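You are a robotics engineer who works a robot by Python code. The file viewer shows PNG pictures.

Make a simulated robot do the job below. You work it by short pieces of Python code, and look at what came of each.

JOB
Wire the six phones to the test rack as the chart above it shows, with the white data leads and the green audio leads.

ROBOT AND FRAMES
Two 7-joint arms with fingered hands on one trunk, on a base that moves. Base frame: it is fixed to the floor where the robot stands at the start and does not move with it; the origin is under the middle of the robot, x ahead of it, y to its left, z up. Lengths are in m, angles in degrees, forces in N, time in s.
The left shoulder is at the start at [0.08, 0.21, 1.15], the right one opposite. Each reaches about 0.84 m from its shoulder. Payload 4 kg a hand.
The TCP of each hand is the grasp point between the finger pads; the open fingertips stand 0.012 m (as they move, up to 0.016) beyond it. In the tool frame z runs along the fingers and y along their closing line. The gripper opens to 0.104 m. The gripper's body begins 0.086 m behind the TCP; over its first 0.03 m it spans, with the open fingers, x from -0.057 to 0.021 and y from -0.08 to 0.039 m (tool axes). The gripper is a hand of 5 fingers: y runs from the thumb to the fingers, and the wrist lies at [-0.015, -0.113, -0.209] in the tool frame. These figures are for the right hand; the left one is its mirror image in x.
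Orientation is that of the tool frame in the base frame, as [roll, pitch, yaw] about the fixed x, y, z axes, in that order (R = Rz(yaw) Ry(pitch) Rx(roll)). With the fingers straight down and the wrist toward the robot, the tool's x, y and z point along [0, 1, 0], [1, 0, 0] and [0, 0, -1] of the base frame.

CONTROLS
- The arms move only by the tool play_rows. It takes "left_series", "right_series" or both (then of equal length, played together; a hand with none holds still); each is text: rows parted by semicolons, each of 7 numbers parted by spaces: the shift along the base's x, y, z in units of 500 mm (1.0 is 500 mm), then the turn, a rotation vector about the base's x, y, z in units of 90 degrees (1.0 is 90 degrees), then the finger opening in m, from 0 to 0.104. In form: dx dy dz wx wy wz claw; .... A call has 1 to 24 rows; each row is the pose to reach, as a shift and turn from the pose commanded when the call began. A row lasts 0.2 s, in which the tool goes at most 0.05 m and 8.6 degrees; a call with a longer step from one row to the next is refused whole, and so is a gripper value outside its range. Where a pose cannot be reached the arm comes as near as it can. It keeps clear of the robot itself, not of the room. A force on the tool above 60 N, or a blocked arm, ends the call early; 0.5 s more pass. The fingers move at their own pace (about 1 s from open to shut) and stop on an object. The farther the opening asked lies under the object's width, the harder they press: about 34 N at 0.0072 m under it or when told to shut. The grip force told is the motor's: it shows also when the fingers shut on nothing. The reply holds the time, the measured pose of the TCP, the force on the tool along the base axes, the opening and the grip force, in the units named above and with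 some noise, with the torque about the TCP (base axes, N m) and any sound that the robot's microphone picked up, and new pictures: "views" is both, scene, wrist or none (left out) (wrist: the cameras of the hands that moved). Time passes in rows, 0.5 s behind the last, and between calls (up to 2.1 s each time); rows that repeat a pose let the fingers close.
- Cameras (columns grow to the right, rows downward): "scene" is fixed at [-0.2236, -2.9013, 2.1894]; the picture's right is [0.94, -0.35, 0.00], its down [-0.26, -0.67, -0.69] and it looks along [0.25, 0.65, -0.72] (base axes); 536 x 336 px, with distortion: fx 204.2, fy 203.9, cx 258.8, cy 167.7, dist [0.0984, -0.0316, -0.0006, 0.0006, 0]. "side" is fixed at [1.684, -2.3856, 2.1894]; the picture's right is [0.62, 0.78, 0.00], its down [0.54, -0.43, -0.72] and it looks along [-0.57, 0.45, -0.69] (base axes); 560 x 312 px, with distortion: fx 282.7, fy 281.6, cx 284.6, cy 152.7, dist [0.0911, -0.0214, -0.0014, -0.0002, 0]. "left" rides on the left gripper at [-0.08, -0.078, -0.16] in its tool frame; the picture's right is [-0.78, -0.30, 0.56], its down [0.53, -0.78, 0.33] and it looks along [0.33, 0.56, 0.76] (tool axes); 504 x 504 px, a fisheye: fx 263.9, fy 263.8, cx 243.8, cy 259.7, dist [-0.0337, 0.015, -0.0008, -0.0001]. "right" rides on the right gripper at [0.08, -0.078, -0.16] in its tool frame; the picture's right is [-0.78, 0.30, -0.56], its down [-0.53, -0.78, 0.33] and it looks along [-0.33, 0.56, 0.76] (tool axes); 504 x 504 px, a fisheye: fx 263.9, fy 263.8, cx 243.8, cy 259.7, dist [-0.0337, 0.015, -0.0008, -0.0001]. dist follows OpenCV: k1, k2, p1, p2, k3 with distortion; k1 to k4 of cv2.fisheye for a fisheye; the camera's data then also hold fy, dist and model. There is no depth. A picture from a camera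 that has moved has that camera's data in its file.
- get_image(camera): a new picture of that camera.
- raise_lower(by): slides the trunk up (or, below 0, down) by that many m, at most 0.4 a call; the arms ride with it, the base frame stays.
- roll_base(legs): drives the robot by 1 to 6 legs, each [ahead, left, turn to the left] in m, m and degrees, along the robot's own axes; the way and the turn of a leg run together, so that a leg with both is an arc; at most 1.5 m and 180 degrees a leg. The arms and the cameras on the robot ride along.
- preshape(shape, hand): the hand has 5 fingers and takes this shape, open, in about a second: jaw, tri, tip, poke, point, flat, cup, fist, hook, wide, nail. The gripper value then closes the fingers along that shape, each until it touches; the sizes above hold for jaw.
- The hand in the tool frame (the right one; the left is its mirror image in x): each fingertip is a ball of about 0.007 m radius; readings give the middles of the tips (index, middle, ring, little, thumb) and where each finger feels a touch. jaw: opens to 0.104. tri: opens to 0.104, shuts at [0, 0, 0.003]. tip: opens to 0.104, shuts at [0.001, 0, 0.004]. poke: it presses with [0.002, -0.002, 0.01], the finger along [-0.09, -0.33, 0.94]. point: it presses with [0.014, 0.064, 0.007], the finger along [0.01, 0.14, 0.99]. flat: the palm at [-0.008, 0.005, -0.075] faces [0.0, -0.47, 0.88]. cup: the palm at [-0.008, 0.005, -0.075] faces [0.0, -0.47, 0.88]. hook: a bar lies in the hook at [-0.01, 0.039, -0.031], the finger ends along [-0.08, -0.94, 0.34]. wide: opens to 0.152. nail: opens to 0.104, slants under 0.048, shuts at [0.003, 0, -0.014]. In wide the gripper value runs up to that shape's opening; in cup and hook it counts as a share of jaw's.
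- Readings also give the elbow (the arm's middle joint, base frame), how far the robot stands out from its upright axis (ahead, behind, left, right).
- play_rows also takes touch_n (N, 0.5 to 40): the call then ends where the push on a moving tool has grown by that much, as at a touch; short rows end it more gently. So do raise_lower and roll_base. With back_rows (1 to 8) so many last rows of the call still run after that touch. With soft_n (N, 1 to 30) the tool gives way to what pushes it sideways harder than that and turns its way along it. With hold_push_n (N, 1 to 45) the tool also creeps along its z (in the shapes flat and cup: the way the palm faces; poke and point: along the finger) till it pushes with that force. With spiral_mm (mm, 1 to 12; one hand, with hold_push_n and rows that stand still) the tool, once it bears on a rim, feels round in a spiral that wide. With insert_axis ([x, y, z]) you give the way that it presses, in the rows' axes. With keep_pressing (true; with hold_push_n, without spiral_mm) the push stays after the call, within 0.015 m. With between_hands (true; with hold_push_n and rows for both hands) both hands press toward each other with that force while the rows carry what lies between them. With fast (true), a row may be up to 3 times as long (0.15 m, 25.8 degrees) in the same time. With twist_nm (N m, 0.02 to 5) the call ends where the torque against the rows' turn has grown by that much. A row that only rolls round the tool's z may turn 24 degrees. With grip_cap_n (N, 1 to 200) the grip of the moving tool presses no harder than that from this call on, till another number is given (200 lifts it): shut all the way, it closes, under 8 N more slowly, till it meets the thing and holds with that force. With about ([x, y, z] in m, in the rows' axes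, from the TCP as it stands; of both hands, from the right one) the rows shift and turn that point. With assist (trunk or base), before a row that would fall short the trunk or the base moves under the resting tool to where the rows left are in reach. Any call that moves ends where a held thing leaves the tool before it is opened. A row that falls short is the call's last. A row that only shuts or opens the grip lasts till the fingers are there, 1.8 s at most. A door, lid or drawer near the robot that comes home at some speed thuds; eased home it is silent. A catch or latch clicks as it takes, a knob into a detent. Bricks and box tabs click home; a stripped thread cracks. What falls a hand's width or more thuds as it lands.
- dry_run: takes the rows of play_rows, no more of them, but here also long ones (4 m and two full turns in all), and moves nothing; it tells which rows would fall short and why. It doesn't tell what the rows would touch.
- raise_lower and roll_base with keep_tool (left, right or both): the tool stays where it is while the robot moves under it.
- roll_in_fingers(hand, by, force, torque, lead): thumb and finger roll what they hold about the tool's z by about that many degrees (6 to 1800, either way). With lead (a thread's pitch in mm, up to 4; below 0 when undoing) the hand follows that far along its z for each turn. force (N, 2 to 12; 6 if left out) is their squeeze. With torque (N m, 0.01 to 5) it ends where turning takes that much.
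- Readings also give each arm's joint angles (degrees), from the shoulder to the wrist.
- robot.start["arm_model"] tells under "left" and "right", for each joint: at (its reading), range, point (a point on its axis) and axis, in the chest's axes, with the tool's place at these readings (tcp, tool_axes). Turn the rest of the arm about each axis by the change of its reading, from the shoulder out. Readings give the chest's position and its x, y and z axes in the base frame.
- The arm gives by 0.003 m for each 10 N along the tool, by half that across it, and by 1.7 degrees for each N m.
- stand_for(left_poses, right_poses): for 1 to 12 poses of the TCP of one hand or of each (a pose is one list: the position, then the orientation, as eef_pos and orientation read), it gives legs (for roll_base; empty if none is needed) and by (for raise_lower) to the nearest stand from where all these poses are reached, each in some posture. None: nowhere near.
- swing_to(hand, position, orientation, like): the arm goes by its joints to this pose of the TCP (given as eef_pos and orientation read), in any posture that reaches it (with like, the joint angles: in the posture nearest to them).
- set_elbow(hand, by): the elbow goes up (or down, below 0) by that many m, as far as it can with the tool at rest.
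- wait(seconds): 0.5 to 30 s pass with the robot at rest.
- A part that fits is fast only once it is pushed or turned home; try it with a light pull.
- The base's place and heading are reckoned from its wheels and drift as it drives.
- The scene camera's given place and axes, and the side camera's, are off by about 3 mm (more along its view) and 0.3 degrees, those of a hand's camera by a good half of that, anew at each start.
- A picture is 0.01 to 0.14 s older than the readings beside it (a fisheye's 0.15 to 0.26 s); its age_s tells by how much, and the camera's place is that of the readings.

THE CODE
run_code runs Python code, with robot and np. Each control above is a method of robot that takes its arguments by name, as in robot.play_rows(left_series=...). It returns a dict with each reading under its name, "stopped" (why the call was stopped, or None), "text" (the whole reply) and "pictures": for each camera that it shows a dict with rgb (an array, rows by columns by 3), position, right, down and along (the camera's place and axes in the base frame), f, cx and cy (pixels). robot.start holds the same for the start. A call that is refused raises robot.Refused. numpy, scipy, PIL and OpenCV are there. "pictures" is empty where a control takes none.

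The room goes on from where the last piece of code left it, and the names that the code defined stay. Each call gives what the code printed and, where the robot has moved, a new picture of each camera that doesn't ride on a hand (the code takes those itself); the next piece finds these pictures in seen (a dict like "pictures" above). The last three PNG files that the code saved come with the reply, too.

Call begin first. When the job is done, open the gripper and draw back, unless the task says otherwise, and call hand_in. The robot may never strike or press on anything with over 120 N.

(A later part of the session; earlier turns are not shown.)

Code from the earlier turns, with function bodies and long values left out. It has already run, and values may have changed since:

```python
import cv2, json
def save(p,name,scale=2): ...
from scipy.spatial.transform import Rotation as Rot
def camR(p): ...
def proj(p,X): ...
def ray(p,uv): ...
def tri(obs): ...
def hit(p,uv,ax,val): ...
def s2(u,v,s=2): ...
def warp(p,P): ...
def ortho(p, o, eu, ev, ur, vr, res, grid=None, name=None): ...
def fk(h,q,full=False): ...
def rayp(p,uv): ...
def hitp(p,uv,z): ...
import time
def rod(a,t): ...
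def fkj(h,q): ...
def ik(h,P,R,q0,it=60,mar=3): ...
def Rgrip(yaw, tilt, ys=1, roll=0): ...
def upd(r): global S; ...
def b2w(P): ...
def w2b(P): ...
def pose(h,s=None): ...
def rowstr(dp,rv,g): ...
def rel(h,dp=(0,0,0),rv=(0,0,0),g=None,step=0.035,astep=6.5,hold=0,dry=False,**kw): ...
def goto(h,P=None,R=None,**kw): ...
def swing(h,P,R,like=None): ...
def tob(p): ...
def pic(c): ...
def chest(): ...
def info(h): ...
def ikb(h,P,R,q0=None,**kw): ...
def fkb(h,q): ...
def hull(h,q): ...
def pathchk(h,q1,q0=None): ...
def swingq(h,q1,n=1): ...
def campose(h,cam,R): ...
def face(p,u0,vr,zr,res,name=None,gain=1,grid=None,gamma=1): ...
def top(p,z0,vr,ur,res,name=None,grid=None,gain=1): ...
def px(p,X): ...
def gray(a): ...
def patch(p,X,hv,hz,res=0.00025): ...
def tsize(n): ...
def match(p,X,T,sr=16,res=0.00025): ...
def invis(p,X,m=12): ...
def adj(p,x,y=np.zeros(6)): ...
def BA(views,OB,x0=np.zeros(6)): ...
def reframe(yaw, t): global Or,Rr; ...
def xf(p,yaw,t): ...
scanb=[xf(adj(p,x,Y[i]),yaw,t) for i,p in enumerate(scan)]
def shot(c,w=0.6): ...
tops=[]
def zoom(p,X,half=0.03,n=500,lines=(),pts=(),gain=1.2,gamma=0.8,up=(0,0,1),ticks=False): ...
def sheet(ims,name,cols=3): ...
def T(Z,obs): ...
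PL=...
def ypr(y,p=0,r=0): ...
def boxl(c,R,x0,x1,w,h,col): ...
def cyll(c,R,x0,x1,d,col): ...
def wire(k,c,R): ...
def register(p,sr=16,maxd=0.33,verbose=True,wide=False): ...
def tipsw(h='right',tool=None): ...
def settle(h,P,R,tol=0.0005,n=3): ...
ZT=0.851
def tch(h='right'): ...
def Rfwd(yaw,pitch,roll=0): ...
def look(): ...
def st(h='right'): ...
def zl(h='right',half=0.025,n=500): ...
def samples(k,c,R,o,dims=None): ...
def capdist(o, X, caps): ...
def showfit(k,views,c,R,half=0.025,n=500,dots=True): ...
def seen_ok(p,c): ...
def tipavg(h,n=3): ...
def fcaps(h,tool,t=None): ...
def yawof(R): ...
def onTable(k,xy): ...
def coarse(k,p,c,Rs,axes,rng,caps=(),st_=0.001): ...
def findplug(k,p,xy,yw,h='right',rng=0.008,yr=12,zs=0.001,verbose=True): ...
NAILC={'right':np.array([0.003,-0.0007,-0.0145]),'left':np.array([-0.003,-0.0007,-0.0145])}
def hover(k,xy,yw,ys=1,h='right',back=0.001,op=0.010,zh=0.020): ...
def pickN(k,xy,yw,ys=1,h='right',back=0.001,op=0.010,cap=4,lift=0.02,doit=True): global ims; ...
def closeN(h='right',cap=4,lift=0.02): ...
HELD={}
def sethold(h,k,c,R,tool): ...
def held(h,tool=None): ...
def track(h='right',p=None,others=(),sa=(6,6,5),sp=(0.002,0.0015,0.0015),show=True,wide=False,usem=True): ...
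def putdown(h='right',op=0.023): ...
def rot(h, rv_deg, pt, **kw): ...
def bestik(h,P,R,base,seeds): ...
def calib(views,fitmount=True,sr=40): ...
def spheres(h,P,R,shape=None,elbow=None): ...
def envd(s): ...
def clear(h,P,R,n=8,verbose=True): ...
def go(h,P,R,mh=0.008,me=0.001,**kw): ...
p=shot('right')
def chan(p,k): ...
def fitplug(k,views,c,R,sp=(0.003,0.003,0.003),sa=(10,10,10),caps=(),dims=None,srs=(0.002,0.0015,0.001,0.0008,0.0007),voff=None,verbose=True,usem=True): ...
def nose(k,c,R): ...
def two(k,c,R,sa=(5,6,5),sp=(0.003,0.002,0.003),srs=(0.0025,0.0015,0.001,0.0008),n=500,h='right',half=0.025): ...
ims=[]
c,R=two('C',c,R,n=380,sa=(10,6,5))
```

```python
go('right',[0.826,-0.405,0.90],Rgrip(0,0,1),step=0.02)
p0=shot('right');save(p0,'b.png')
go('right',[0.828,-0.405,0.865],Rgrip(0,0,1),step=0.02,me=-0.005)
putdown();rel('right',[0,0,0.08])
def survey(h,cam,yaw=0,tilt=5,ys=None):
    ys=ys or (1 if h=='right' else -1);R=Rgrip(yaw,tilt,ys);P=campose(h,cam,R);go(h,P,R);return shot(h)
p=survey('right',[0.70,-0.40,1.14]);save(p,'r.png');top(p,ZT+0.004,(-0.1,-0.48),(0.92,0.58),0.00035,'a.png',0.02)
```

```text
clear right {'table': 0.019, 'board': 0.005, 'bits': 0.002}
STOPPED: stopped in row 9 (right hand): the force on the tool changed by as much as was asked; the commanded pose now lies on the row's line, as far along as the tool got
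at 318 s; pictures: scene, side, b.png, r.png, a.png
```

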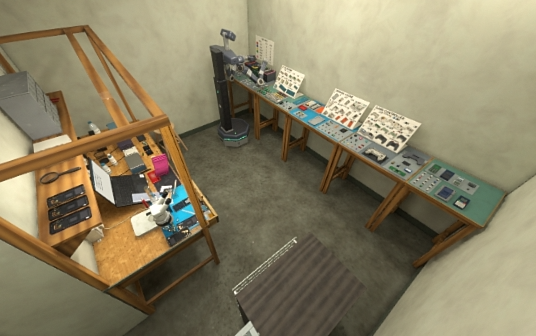

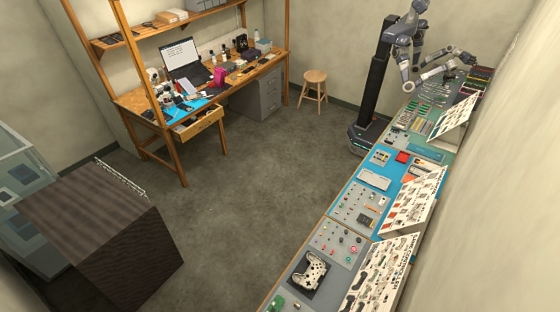

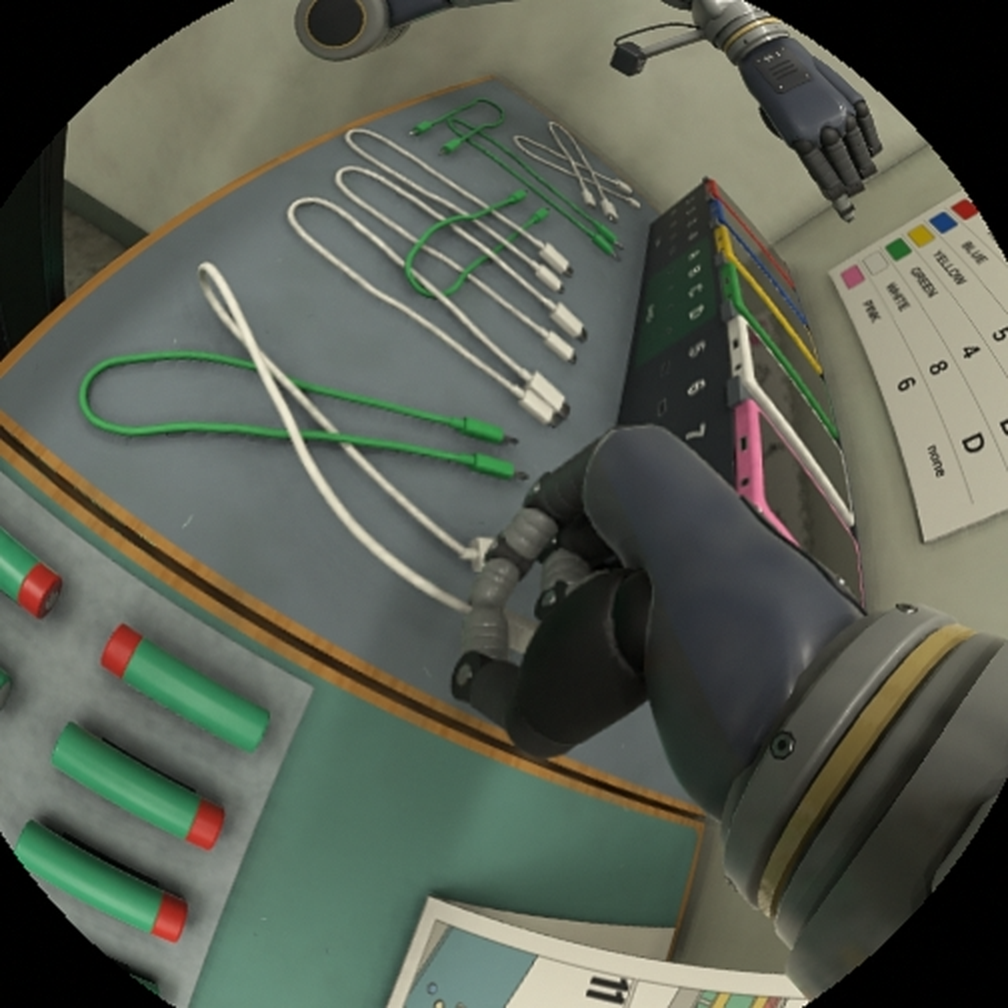

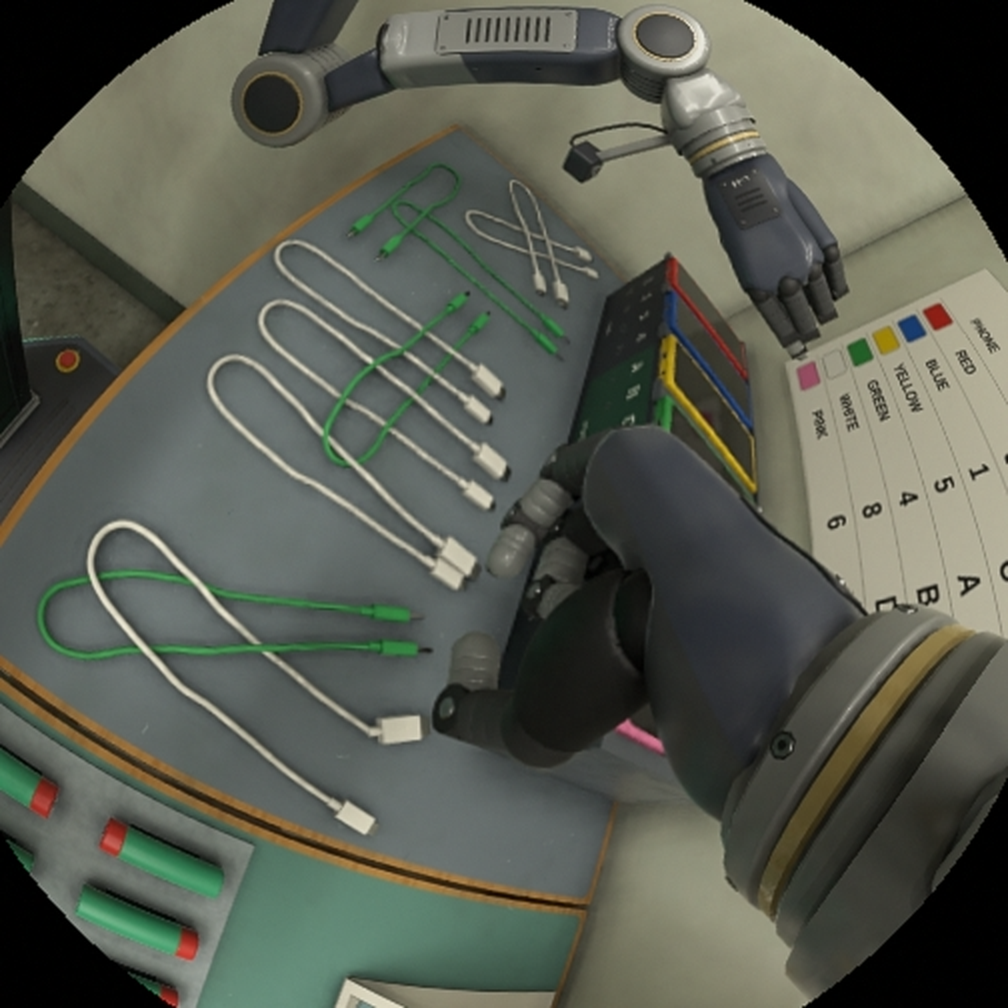

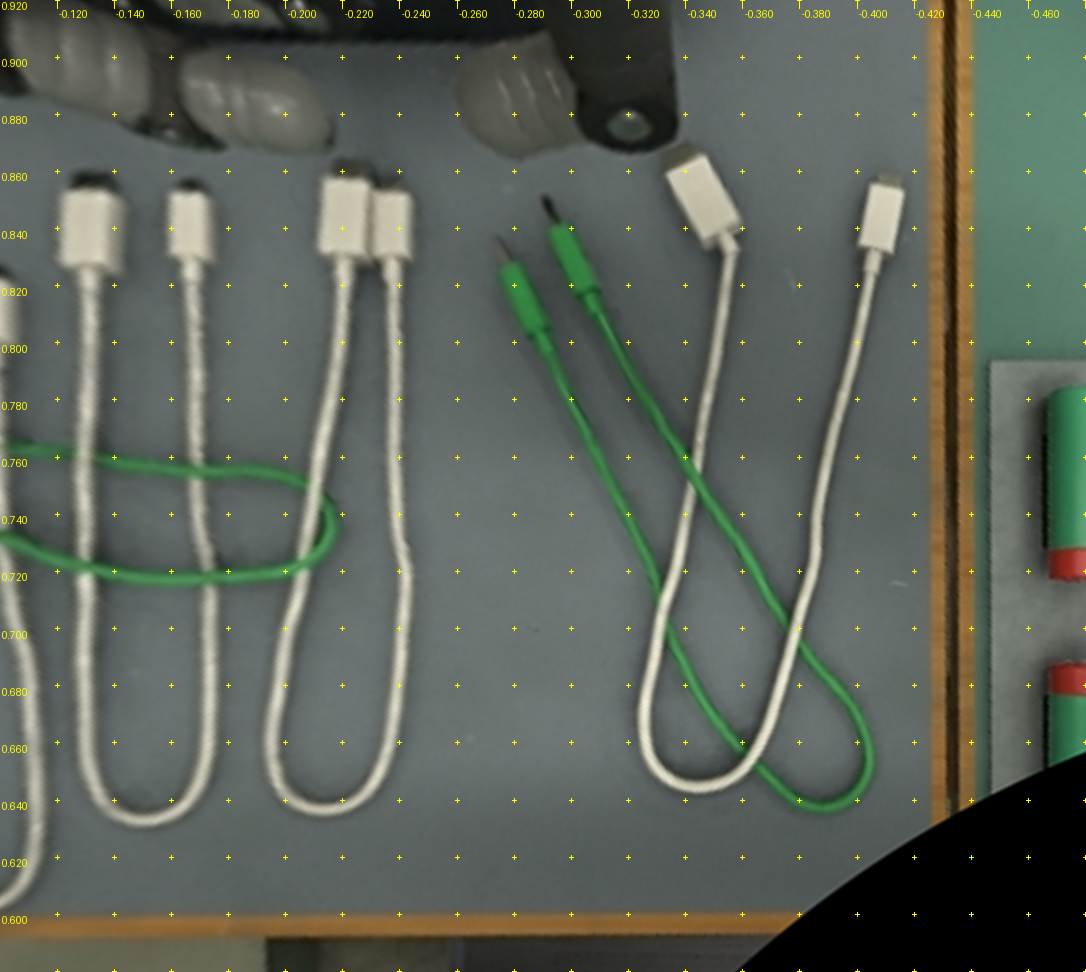

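```python
go('left',[0.90,0.10,1.15],Rfwd(0,20));info('left')
go('right',[0.78,-0.36,1.0],Rgrip(-60,0,1));info('right')
go('right',[0.80,-0.36,0.98],Rgrip(-120,0,1));info('right')
go('right',[0.82,-0.36,0.95],Rgrip(28,0,-1));info('right')
p=shot('right');save(p,'r.png')
c,R=findplug('A',p,[0.85,-0.346],28);sheet(showfit('A',[p],c,R),'a.png')
```

```text
left p [0.9021 0.1009 1.1498] z [ 0.939 -0.    -0.344] y [ 0.344 -0.     0.939] q [9.6, 14.5, 16.9, 116.4, 49.3, -33.6, -40.8] elb [0.48 0.01 0.91] F [-0.1  0.3 -0.4] w 0.0217 gf 0.0
right p [ 0.7798 -0.36    0.9991] z [ 0.002 -0.003 -1.   ] y [0.869 0.495 0.   ] q [42.3, 44.8, -49.4, 117.3, 45.9, -100.4, 6.4] elb [ 0.55 -0.56  0.98] F [ 0.1 -0.2  0. ] w 0.024 gf 0.0
right p [ 0.7995 -0.3579  0.9797] z [ 0.003 -0.002 -1.   ] y [ 0.868 -0.496  0.003] q [32.7, 62.5, -73.1, 112.8, 27.7, -115.1, 81.7] elb [ 0.62 -0.57  1.06] F [ 0.4 -0.7 -0.2] w 0.024 gf 0.0
right p [ 0.8205 -0.3613  0.9517] z [-0.003  0.002 -1.   ] y [ 0.466 -0.885 -0.003] q [23.9, 78.6, -88.4, 95.0, 49.0, -115.7, 124.1] elb [ 0.67 -0.56  1.15] F [-0.1  0.1 -0.5] w 0.024 gf 0.1
fit A c [ 0.8507 -0.3473  0.8544] ypr [27.6  1.5 -1.3] n 86 inl 58 sd mm [0.2 0.3 0.9] sd rpy [1.8 1.9 0.8]
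at 328 s; pictures: scene, side, r.png, a.png
```

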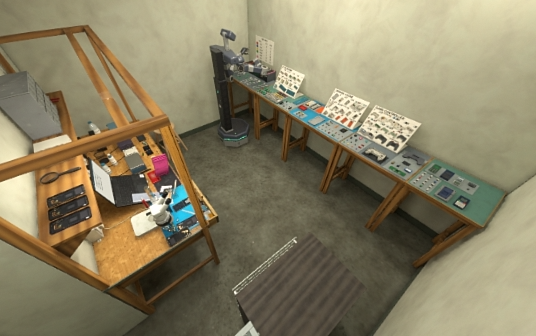

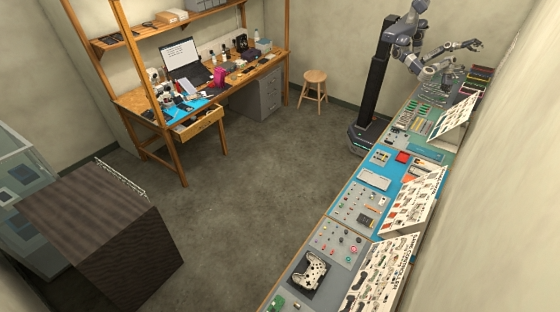

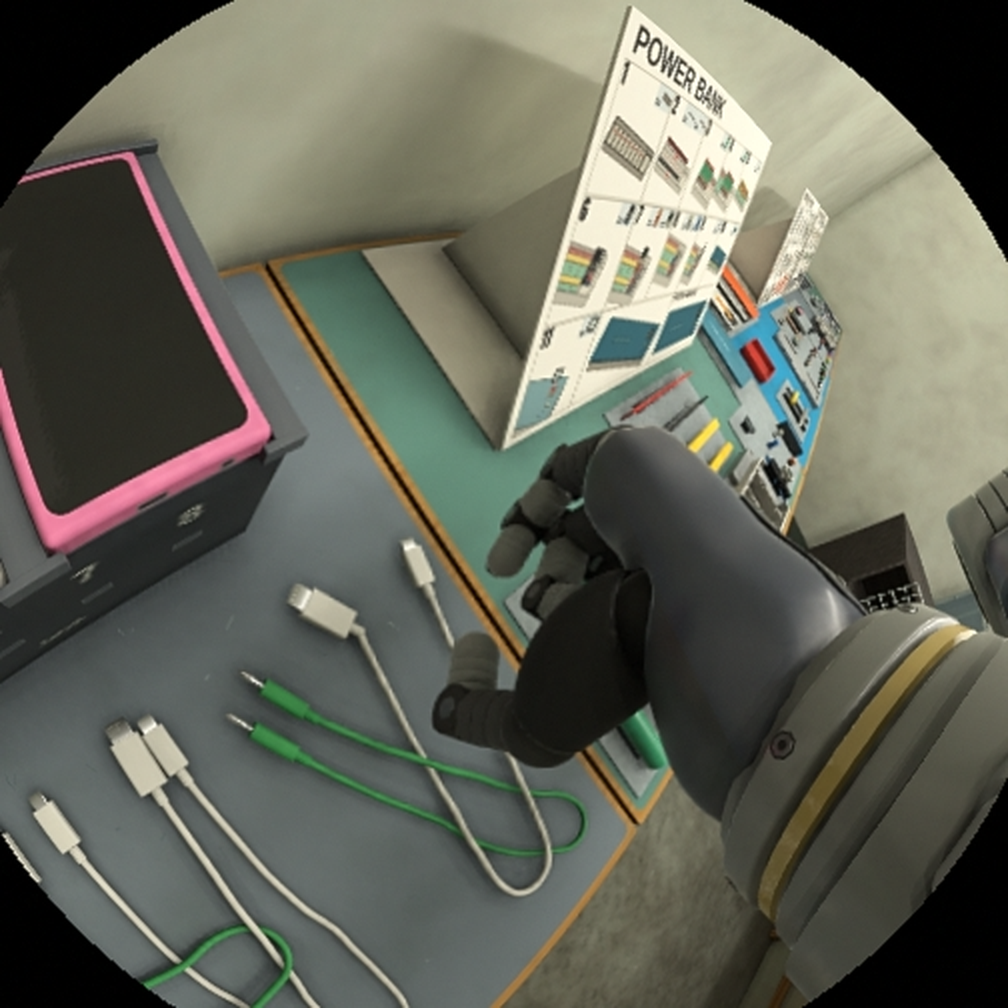

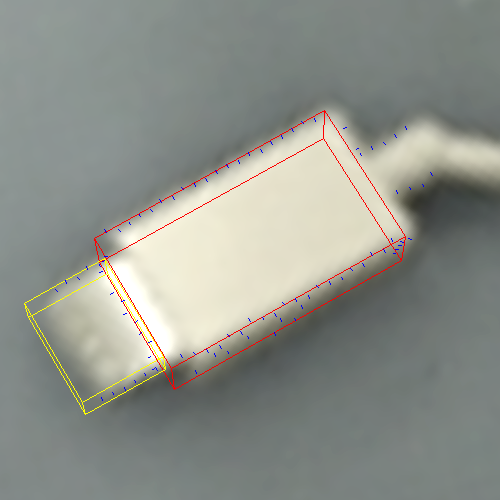

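```python
print(goto('right',[0.86,-0.297,0.885],Rgrip(0,0,-1),dry=True)['text'])
ok=pickN('A',c[:2],yawof(R),ys=-1,back=0.0195,op=0.002,doit=False);info('right')
```

```text
every row is in reach
right fingertips at the last pose, as now bent (base frame): [[0.922, -0.07, 0.897], [0.904, -0.052, 0.931], [0.888, -0.053, 0.94], [0.877, -0.056, 0.946], [0.91, -0.033, 0.899]]
  clear right {'table': 0.013}
fit A c [ 0.8482 -0.3455  0.8544] ypr [28.6  1.3 -1. ] n 106 inl 89 sd mm [0.2 0.3 0.6] sd rpy [1.4 1.6 0.8]
  clear right {'table': 0.008}
STOPPED: stopped in row 7 (right hand): the force on the tool changed by as much as was asked; the commanded pose now lies on the row's line, as far along as the tool got
  p [ 0.8275 -0.3585  0.8436] F [ 0.  -0.6  0. ] w 0.0173 gf 0.0 tips [0.0033, 0.0154, -0.014] [0.0026, -0.0177, -0.0152] touch None
fit A c [ 0.8484 -0.3464  0.8547] ypr [28.5  0.6 -1.4] n 125 inl 111 sd mm [0.2 0.4 0.7] sd rpy [1.4 1.2 0.7]
  offset in tool mm [ 1.6 -0.   3.4] dyaw -0.3
NOT CLOSING
right p [ 0.8276 -0.3585  0.8436] z [ 0.002  0.001 -1.   ] y [ 0.481 -0.876  0.   ] q [21.2, 77.1, -107.1, 87.4, 49.4, -97.6, 132.6] elb [ 0.67 -0.54  1.14] F [-0.2 -0.  -0.1] w 0.0173 gf 0.1
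at 334 s; pictures: scene, side, a.png
```

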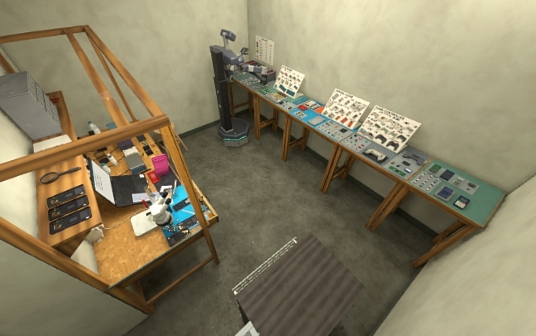

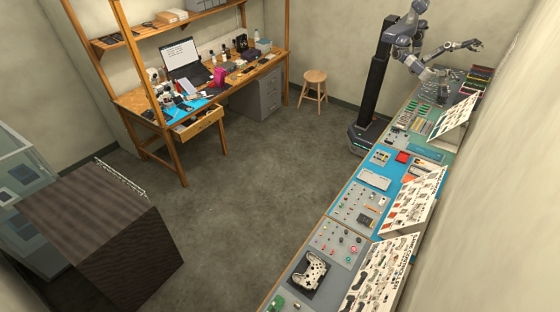

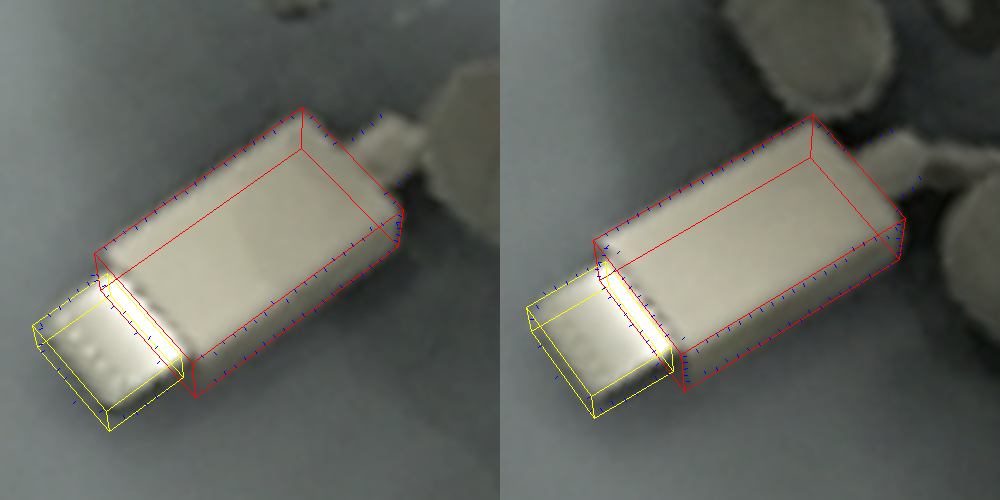

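```python
sethold('right','A',np.array([0.8484,-0.3464,0.8547]),ypr(28.5),pose('right'))
rel('right',ypr(28.5)@[0.0018,0,0.0003],hold=1);HELD['right'][1][0]-=0.0018
ims=[]
rel('right',hold=2,hold_push_n=3);rel('right',g=0,hold=3,hold_push_n=3,grip_cap_n=5);st();c,R=track(wide=True)
rel('right',hold=2,grip_cap_n=12);r=rel('right',[0,0,0.02],step=0.005,hold=1);st();c,R=track(wide=True)
r=rel('right',[0,0,0.022],step=0.005,hold=1,grip_cap_n=25);st();c,R=track(wide=True)
sheet(ims,'a.png')
```

```text
p [ 0.8301 -0.3564  0.8432] F [ 0.2 -1.   3.7] w 0.0001 gf 0.5 tips [0.0037, 0.0052, -0.0129] [0.0019, -0.0088, -0.0145] touch [[0.0077, 0.0082, -0.007], None, None, None, [-0.0009, -0.0045, -0.006]]
fit A c [ 0.8481 -0.3419  0.8538] ypr [33.  -4.7 -0.3] n 114 inl 94 sd mm [0.4 0.5 0.7] sd rpy [1.9 1.5 1. ]
   in tool mm [ 23.   -3.6 -11.1]
  p [ 0.8291 -0.3572  0.8612] F [ 0.1 -0.2 -0.3] w 0.0001 gf 5.0 tips [0.0055, 0.0042, -0.0132] [0.0022, -0.008, -0.0158] touch [[0.0114, 0.0042, -0.0111], None, None, None, None]
fit A c [ 0.8485 -0.3385  0.8716] ypr [ 37.2   2.  -15.6] n 85 inl 69 sd mm [0.4 0.2 0.9] sd rpy [1.6 2.3 0.5]
   in tool mm [ 25.9  -7.2 -10.3]
  p [ 0.829  -0.3583  0.8838] F [-0.  -0.7  0.4] w 0.0001 gf 13.6 tips [0.005, 0.0038, -0.0129] [0.0022, -0.008, -0.0158] touch None
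fit A c [ 0.8468 -0.3422  0.8936] ypr [ 37.4  -7.2 -24.5] n 83 inl 66 sd mm [0.5 0.1 0.8] sd rpy [1.9 3.5 0.5]
   in tool mm [23.4 -5.4 -9.8]
at 343 s; pictures: scene, side, a.png
```

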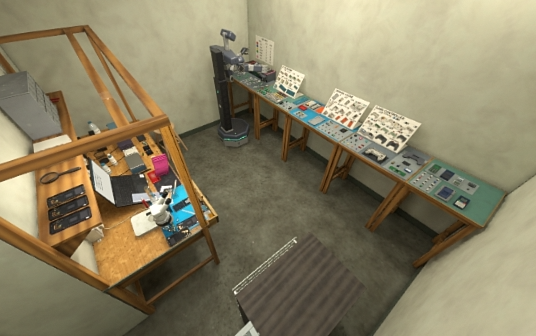

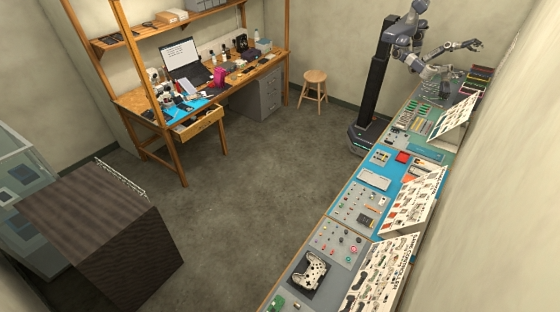

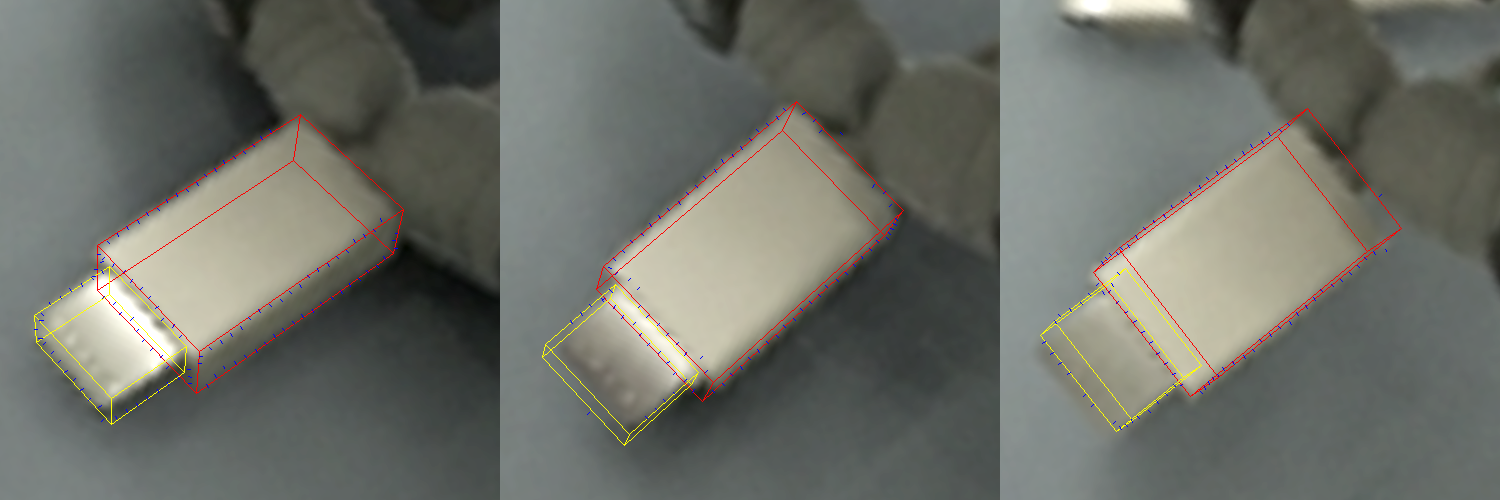

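```python
go('right',[0.815,-0.35,0.868],Rgrip(5,0,-1),step=0.01);putdown(op=0.02);rel('right',[0,0,0.01])
p=shot('right');c0,R0=held('right');c,R=findplug('A',p,c0[:2],yawof(R0),yr=24)
ok=pickN('A',c[:2],yawof(R),ys=-1,back=0.006,op=0.008,doit=False)
```

```text
STOPPED: stopped in row 10 (right hand): the force on the tool changed by as much as was asked; the commanded pose now lies on the row's line, as far along as the tool got
fit A c [ 0.8416 -0.3416  0.8553] ypr [10.6  1.8 -0.1] n 103 inl 89 sd mm [0.3 0.3 0.7] sd rpy [1.5 1.7 0.8]
  clear right {'table': 0.013}
fit A c [ 0.8412 -0.3436  0.8555] ypr [10.5  1.7 -0.1] n 106 inl 95 sd mm [0.3 0.4 0.7] sd rpy [1.6 1.3 0.7]
  clear right {'table': 0.008}
STOPPED: stopped in row 7 (right hand): the force on the tool changed by as much as was asked; the commanded pose now lies on the row's line, as far along as the tool got
  p [ 0.8304 -0.3471  0.8437] F [-0.4 -0.4  0.2] w 0.0238 gf 0.1 tips [0.0028, 0.0185, -0.0142] [0.0024, -0.0203, -0.0152] touch None
fit A c [ 0.8424 -0.3414  0.8561] ypr [10.6  0.7 -0.2] n 94 inl 76 sd mm [0.3 0.5 0.9] sd rpy [1.6 1.6 0.9]
  offset in tool mm [ 4.  -2.8  2.2] dyaw 0.2
NOT CLOSING
at 356 s; pictures: scene, side, a.png
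```

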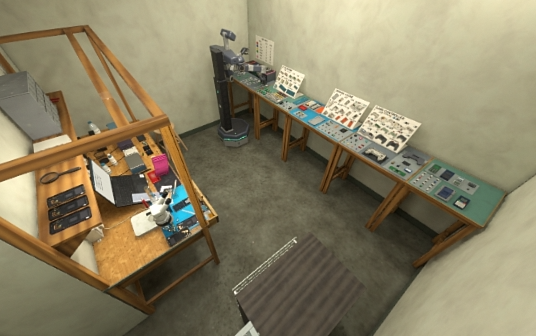

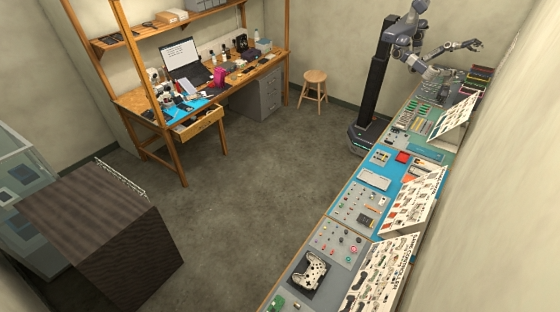

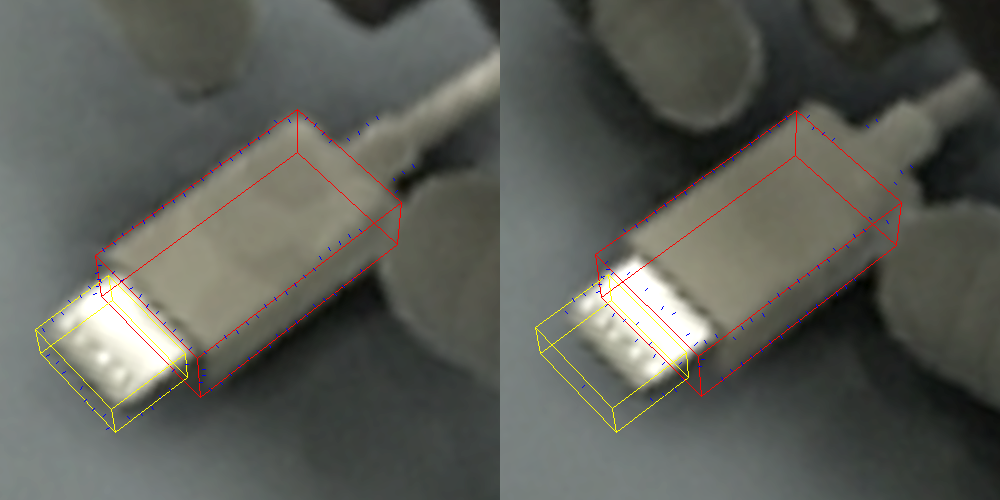

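```python
def score(k,views,c,R,caps=()):
    tot=0
    for vi,p in enumerate(views):
        o=np.array(p['position']);cc=c+fitplug.off[vi];P,M,K=samples(k,cc,R,o);X=P@R.T+cc;Mw=M@R.T;a,g=chan(p,k);I=[]
        for s in(-1,1):
            uv=proj(p,X+s*0.0006*Mw).astype(np.float32)[None];I.append(np.where(K=='m',cv2.remap(g,uv[...,0],uv[...,1],cv2.INTER_CUBIC)[0],cv2.remap(a,uv[...,0],uv[...,1],cv2.INTER_CUBIC)[0]))
        d=(I[0]-I[1])/(np.maximum(I[0],I[1]).clip(40)/100);front=(P[:,0]>PL[k]['L']/2-0.001)&(np.abs(P[:,1])<PL[k]['w']/2+0.0005)&(np.abs((M)[:,0])>0.5)
        d=np.where((K=='m')|(K=='c')|front|p.get('abs',False),np.abs(d),d);d=np.clip(d,-10,25)
        if len(caps): d=np.where(capdist(o,X,caps)>0,d,6)
        w=np.where(np.abs(M[:,0])>0.6,1.6,1)*np.where(K=='c',0.4,1);tot+=(d*w).sum()/w.sum()
    return tot
def multifit(k,views,c,R,starts,caps=(),verbose=True,**kw):
    best=None
    for dc,dr in starts:
        c1,R1=fitplug(k,views,c+R@np.array(dc),R@ypr(*dr),caps=caps,verbose=False,**kw);s=score(k,views,c1,R1,caps)
        if best is None or s>best[0]: best=(s,c1,R1,fitplug.D,fitplug.off,fitplug.r)
    s,c,R,fitplug.D,fitplug.off,fitplug.r=best
    if verbose: print('fit',k,'c',c.round(4),'ypr',Rot.from_matrix(R).as_euler('ZYX',degrees=True).round(1),'score %.1f'%s,'inl',int((np.abs(fitplug.r)<1).sum()),'/',len(fitplug.r))
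    return c,R
AXS=[((d,0,0),(0,0,0)) for d in(0,-0.0025,0.0025)]
def findplug(k,p,xy,yw,h='right',rng=0.008,yr=12,zs=0.001,verbose=True):
    caps=fcaps(h,p['tool']) if h else ()
    s,c,R=coarse(k,p,onTable(k,xy),[ypr(yw+d,1.5) for d in np.arange(-yr,yr+.1,4)],np.eye(3)[:2],rng,caps)
    return multifit(k,[p],c,R,AXS,caps,verbose,sp=(0.003,0.003,zs),sa=(2,2,6),srs=(0.0015,0.001,0.0008))
def center(k,c,Rp,back,h='right',n=3,tol=0.0009):
    for i in range(n+1):
        p=shot(h,0.5);c,Rp=findplug(k,p,c[:2],yawof(Rp),h,rng=0.005,yr=4,zs=0.0008,verbose=False);P,R=p['tool']
        e=(c-ypr(yawof(Rp))@[back,0,0]-P)@R-NAILC[h];print('  offset mm',(e*1e3).round(1),'yaw',round(yawof(Rp),1))
        if np.abs(e[:2]).max()<tol or i==n: break
        d=R@[e[0],e[1],0];d[2]=0;rel(h,d*0.9,hold=1)
    ims.extend(showfit(k,[p],c,Rp));sethold(h,k,c,Rp,p['tool']);return c,Rp,e
def track(h='right',p=None,others=(),sa=(6,6,5),sp=(0.002,0.0015,0.0015),show=True,wide=False,usem=True,n=500):
    p=p or shot(h,0.5);k=HELD[h][0];c,R=held(h,p['tool']);caps=fcaps(h,p['tool']);vs=[p]+list(others);stt=AXS if wide else AXS[:1]
    if wide:
        s,c,R=coarse(k,p,c,[R@ypr(a,b,r_) for a in(-6,0,6) for b in(-16,-8,0,8) for r_ in((-12,0,12) if k!='J' else (0,))],R.T[:2],0.003,caps)
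        stt=AXS+[((0,0,0),(0,-8,0)),((0,0,0),(0,8,0))]
    c,R=multifit(k,vs,c,R,stt,caps,sp=sp,sa=sa,srs=(0.0015,0.001,0.0008,0.0007),voff=[1e-5]+[0.002]*len(others),usem=usem);sethold(h,k,c,R,p['tool'])
    print('   in tool mm',(HELD[h][1]*1e3).round(1),'nose',nose(k,c,R))
    if show: ims.extend(showfit(k,vs,c,R,n=n))
    return c,R
ims=[];c,R,e=center('A',np.array([0.84,-0.342]),ypr(10.6),0.006)
rel('right',hold=2,hold_push_n=3);rel('right',g=0,hold=3,hold_push_n=3,grip_cap_n=5);st();c,R=track(wide=True)
rel('right',hold=2,grip_cap_n=12);st();c,R=track()
r=rel('right',[0,0,0.02],step=0.005,hold=1);st();c,R=track(wide=True)
r=rel('right',[0,0,0.022],step=0.005,hold=1);st();c,R=track(wide=True)
upd(robot.wait(seconds=10));st();c,R=track(wide=True)
sheet(ims,'a.png')
```

```text
offset mm [-0.2 -2.   3.5] yaw 12.2
  offset mm [ 2.4 -0.8  3.3] yaw 10.3
  offset mm [-0.1  0.6  3. ] yaw 11.8
  p [ 0.8307 -0.3444  0.843 ] F [ 0.2 -0.3  3.6] w 0.0108 gf 4.6 tips [0.0026, 0.0119, -0.0145] [0.0027, -0.0135, -0.0143] touch [[0.003, 0.0091, -0.0112], None, None, None, [0.0033, -0.0086, -0.0125]]
fit A c [ 0.8394 -0.3403  0.8546] ypr [13.1 -4.1 -2. ] score 17.9 inl 64 / 81
   in tool mm [  9.4  -2.6 -11.7] nose [ 0.861  -0.3352  0.8562]
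  p [ 0.8303 -0.3447  0.8429] F [-0.5 -0.2  3.6] w 0.0102 gf 11.4 tips [0.0041, 0.0112, -0.0141] [0.0027, -0.0135, -0.0143] touch [[0.0036, 0.0072, -0.0108], None, None, None, [0.002, -0.0093, -0.0116]]
fit A c [ 0.8393 -0.3401  0.8555] ypr [15.3 -5.  -2.9] score 18.0 inl 62 / 75
   in tool mm [  9.4  -2.9 -12.6] nose [ 0.8607 -0.3343  0.8574]
  p [ 0.8312 -0.3442  0.8624] F [-0.  -0.1 -0.5] w 0.009 gf 12.0 tips [0.0041, 0.0112, -0.0141] [0.0023, -0.0141, -0.0149] touch [[0.0022, 0.0053, -0.0101], None, None, None, [0.0021, -0.0093, -0.0087]]
fit A c [ 0.8445 -0.3368  0.8744] ypr [ 29.3 -27.  -18.3] score 16.7 inl 56 / 71
   in tool mm [ 14.2  -4.9 -12.1] nose [ 0.8618 -0.3271  0.8845]
  p [ 0.8307 -0.3448  0.8844] F [-0.7  0.  -0.7] w 0.0089 gf 12.0 tips [0.0041, 0.0112, -0.0141] [0.0031, -0.0133, -0.0143] touch [[0.0025, 0.0056, -0.0109], None, None, None, [-0.0007, -0.009, -0.0091]]
fit A c [ 0.8422 -0.3378  0.894 ] ypr [ 23.7 -20.   -6.5] score 12.3 inl 44 / 62
   in tool mm [12.3 -4.6 -9.9] nose [ 0.8614 -0.3294  0.9016]
  p [ 0.8309 -0.3446  0.8842] F [-0.  -0.1 -0.2] w 0.0089 gf 12.0 tips [0.0041, 0.0112, -0.0141] [0.0039, -0.0147, -0.0152] touch [[0.0018, 0.0049, -0.011], None, None, None, [0.0018, -0.0089, -0.008]]
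fit A c [ 0.8437 -0.3385  0.8938] ypr [ 26.  -26.4 -17.9] score 13.9 inl 48 / 61
   in tool mm [13.6 -3.7 -9.8] nose [ 0.8616 -0.3297  0.9037]
at 377 s; pictures: scene, side, a.png
```

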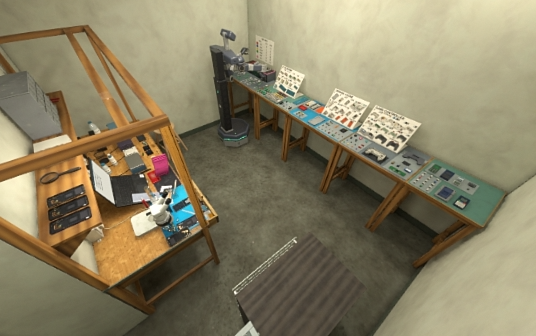

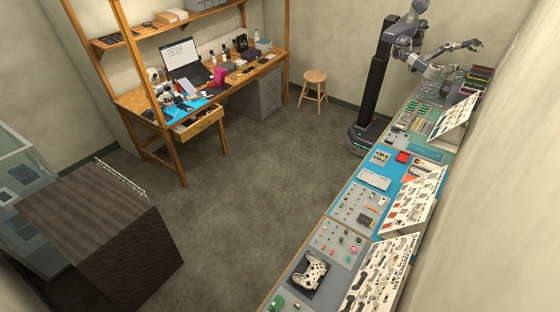

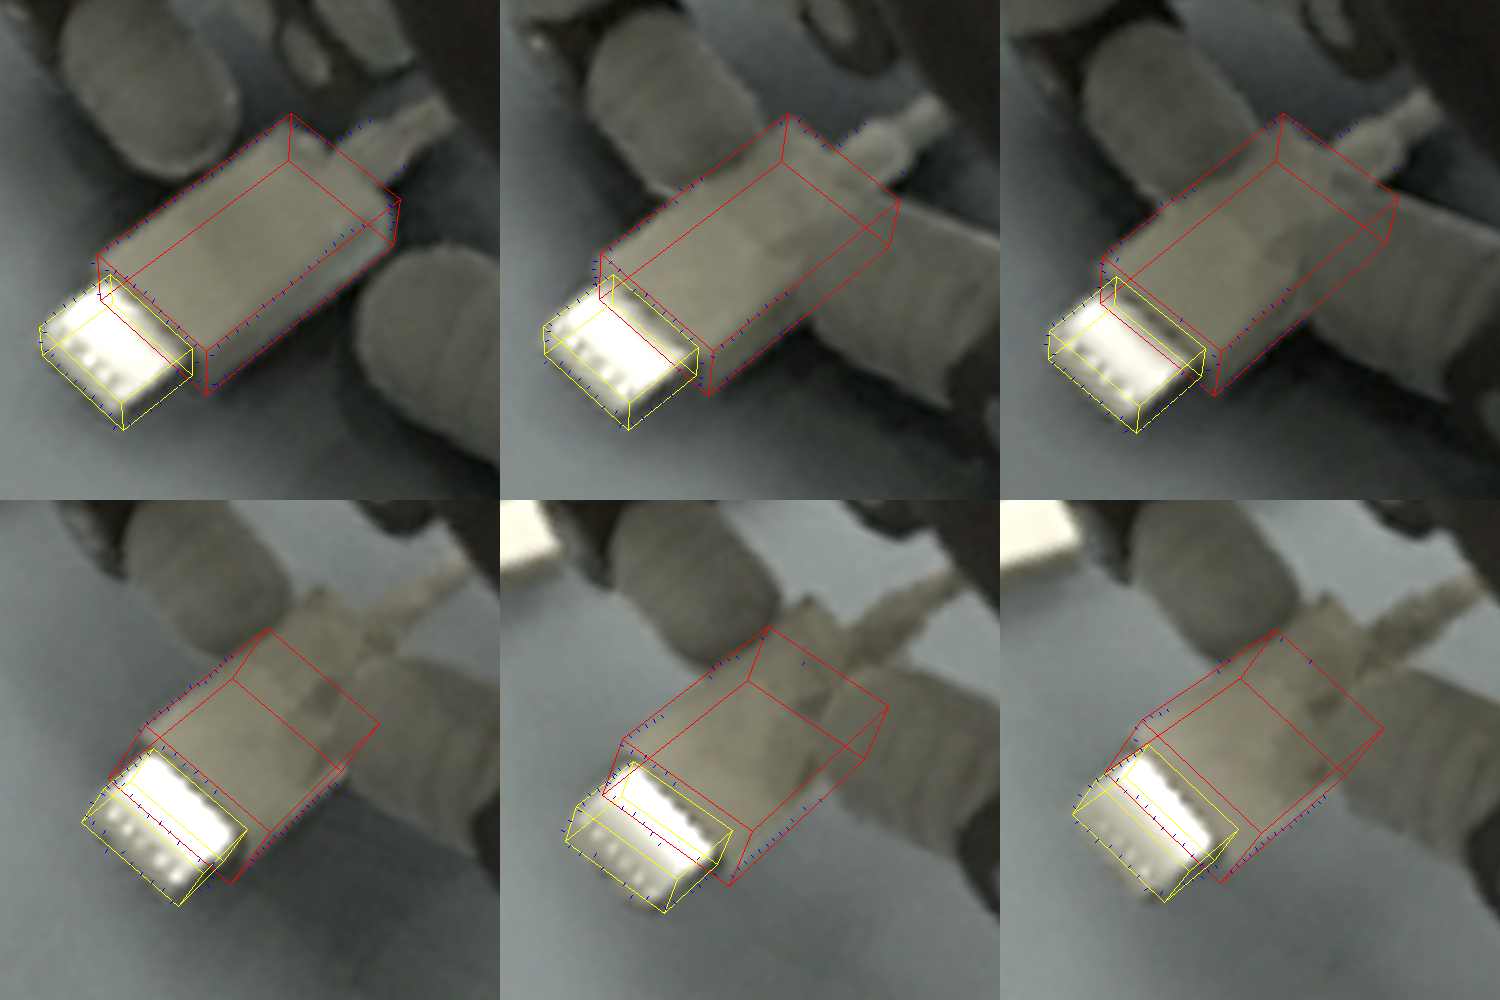

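```python
rng_=np.random.default_rng(0)
def camRtool(h):
    p=shot(h,0.5);return p['tool'][1].T@camR(p),p
CR={};PP={}
for h in('left','right'): CR[h],PP[h]=camRtool(h)
def segd(a,b,s):
    d=b-a;t=np.clip((s[:,:3]-a)@d/(d@d),0,1);return (np.linalg.norm(s[:,:3]-a-t[:,None]*d,axis=1)-s[:,3]).min()
def findobs(h,tgt,others,az=(60,110),el=(0,30),dist=(0.12,0.24),N=2500,zmin=0.04,mh=0.025,seed=0,top_=25):
    # az: direction from the target to the camera, 0 = straight out of the rack, 90 = from the left
    rg=np.random.default_rng(seed);so=np.vstack(others);C=[];tgt=np.array(tgt,float);p0=dict(PP[h],position=np.zeros(3),right=np.eye(3)[0],down=np.eye(3)[1],along=np.eye(3)[2])
    for i in range(N):
        a,e,D=np.radians(rg.uniform(*az)),np.radians(rg.uniform(*el)),rg.uniform(*dist)
        d=np.array([-np.cos(a)*np.cos(e),np.sin(a)*np.cos(e),np.sin(e)]);cam=tgt+D*d
        an,rr=rg.uniform(-110,40),rg.uniform(70,205);uv=np.array([rr*np.cos(np.radians(an))*(1 if h=='left' else -1),rr*np.sin(np.radians(an))])+[244,260]
        rc=CR[h]@ray(p0,uv);R=Rot.from_rotvec(d*rg.uniform(-np.pi,np.pi)).as_matrix()@Rot.align_vectors([-d],[rc])[0].as_matrix();P=campose(h,cam,R)
        s=spheres(h,P,R);ev=envd(s);ev['table']-=zmin-0.015
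        if min(ev.values())<0.015: continue
        dh=(np.linalg.norm(s[:,None,:3]-so[None,:,:3],axis=2)-s[:,None,3]-so[None,:,3]).min()
        if dh<mh or segd(cam-d*0.04,tgt,s[:-5])<0.02: continue
        C.append((D+0.0006*np.degrees(np.linalg.norm(Rot.from_matrix(R@pose(h)[1].T).as_rotvec()))-0.3*min(dh,0.05),P,R,cam,D,dh))
    C.sort(key=lambda a:a[0]);out=[]
    for sc_,P,R,cam,D,dh in C[:top_]:
        q,e,m,pts=ikb(h,P,R,it=40)
        if e>0.002 or m<8: continue
        s=spheres(h,P,R,elbow=pts[3]);ev=envd(s);dh=(np.linalg.norm(s[:,None,:3]-so[None,:,:3],axis=2)-s[:,None,3]-so[None,:,3]).min()
        if min(ev.values())<0.015 or dh<mh: continue
        out.append((P,R,cam,D,dh,q))
        if len(out)>=3: break
    for o in out: print('  obs cam',o[2].round(3),'D %.3f clear %.3f'%(o[3],o[4]),'TCP',o[0].round(3),'q',o[5].round())
    return out
Pr=np.array([0.884,-0.297,0.887]);Rr_=Rgrip(0,0,-1);q,e,m,pts=ikb('right',Pr,Rr_);print(q,e,m,envd(spheres('right',Pr,Rr_)))
oth=[spheres('right',Pr+[d,0,0],Rr_,elbow=pts[3]) for d in(0,-0.04)]
t=time.time();ob=findobs('left',[0.895,-0.297,0.898],oth,az=(60,80),el=(3,20));print(time.time()-t)
```

```text
[  -2.4304   83.2613 -103.3565   50.411    70.7778 -104.9661  141.9084] 1.0956122754444662e-16 10.033888715182556 {'rack': np.float64(1.734723475976807e-17), 'table': np.float64(0.04100000000000004), 'wall': np.float64(0.08000000000000008), 'board': np.float64(0.15300000000000002), 'board2': np.float64(0.15613025161974411), 'bits': np.float64(0.12455523202031442)}
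3.7272701263427734
at 378 s; pictures: scene, side
```

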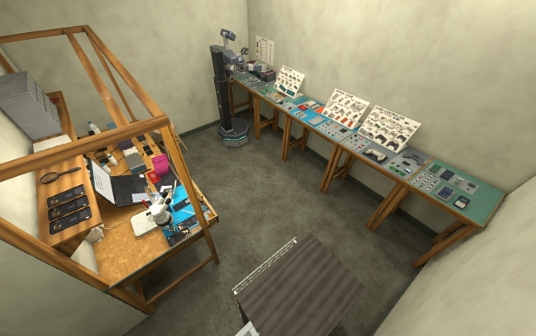

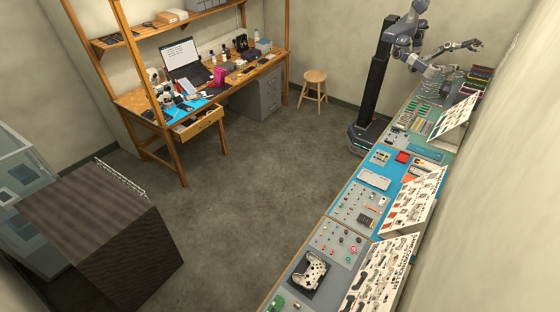

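```python
def findobs(h,tgt,others,az=(60,110),el=(0,30),dist=(0.12,0.26),N=3000,zmin=0.035,mh=0.02,seed=0,top_=80,seeds=None,nout=3):
    rg=np.random.default_rng(seed);so=np.vstack(others);C=[];tgt=np.array(tgt,float);p0=dict(PP[h],position=np.zeros(3),right=np.eye(3)[0],down=np.eye(3)[1],along=np.eye(3)[2])
    sh=chest()[0]+[0.08,0.21 if h=='left' else -0.21,0];sx=1 if h=='right' else -1
    for i in range(N):
        a,e,D=np.radians(rg.uniform(*az)),np.radians(rg.uniform(*el)),rg.uniform(*dist)
        d=np.array([-np.cos(a)*np.cos(e),np.sin(a)*np.cos(e),np.sin(e)]);cam=tgt+D*d
        an,rr=rg.uniform(-100,100),rg.uniform(70,210);uv=np.array([rr*np.cos(np.radians(an))*(-sx),rr*np.sin(np.radians(an))])+[244,260]
        rc=CR[h]@ray(p0,uv);R=Rot.from_rotvec(d*rg.uniform(-np.pi,np.pi)).as_matrix()@Rot.align_vectors([-d],[rc])[0].as_matrix();P=campose(h,cam,R)
        w=P+R@[-0.015*sx,-0.141,-0.188]
        if np.linalg.norm(w-sh)>0.59 or (R@[0,.6,.8])@(w-sh)/np.linalg.norm(w-sh)<-0.1: continue
        s=spheres(h,P,R);ev=envd(s);ev['table']-=zmin-0.015
        if min(ev.values())<0.015: continue
        dh=(np.linalg.norm(s[:,None,:3]-so[None,:,:3],axis=2)-s[:,None,3]-so[None,:,3]).min()
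        if dh<mh or segd(cam-d*0.04,tgt,s[:-5])<0.015: continue
        C.append((D+0.0004*np.degrees(np.linalg.norm(Rot.from_matrix(R@pose(h)[1].T).as_rotvec()))-0.3*min(dh,0.05),P,R,cam,D,dh))
    C.sort(key=lambda a:a[0]);out=[];print(len(C),'candidates')
    for sc_,P,R,cam,D,dh in C[:top_]:
        q,e,m,pts=ikb(h,P,R,it=40)
        if e>0.002 or m<6: continue
        s=spheres(h,P,R,elbow=pts[3]);ev=envd(s);dh=(np.linalg.norm(s[:,None,:3]-so[None,:,:3],axis=2)-s[:,None,3]-so[None,:,3]).min()
        if min(ev.values())<0.015 or dh<mh: continue
        out.append((P,R,cam,D,dh,q))
        if len(out)>=nout: break
    for o in out: print('  obs cam',o[2].round(3),'D %.3f clear %.3f'%(o[3],o[4]),'TCP',o[0].round(3),'z',o[1][:,2].round(2),'y',o[1][:,1].round(2),'q',o[5].round())
    return out
t=time.time();ob=findobs('left',[0.895,-0.297,0.898],oth,az=(55,80),el=(2,22),N=8000,nout=5);print(time.time()-t)
```

```text
25 candidates
  obs cam [ 0.82  -0.065  0.938] D 0.248 clear 0.020 TCP [ 0.771 -0.25   0.903] z [ 0.22 -0.82 -0.53] y [-0.97 -0.12 -0.21] q [  19.   40.  -48.   75.   87.  -97. -159.]
10.904079675674438
at 378 s; pictures: none, as the robot has not moved
```

```python
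go('right',[0.825,-0.30,0.905],Rgrip(0,0,-1),step=0.01);st()
pA=shot('right');save(pA,'r.png')
sheet([top(q,0.969,(-0.05,-0.35),(1.07,0.89),0.0004,None,0.02) for q in (scanb[9],scanb[10],tops[1],pA)],'a.png',2)
```

```text
p [ 0.8254 -0.2987  0.9044] F [ 0.2 -0.2 -0.9] w 0.0089 gf 12.0 tips [0.0041, 0.0112, -0.0141] [0.0035, -0.0134, -0.0151] touch [[0.0025, 0.0066, -0.0112], None, None, None, [-0.001, -0.009, -0.0092]]
at 381 s; pictures: scene, side, r.png, a.png
```

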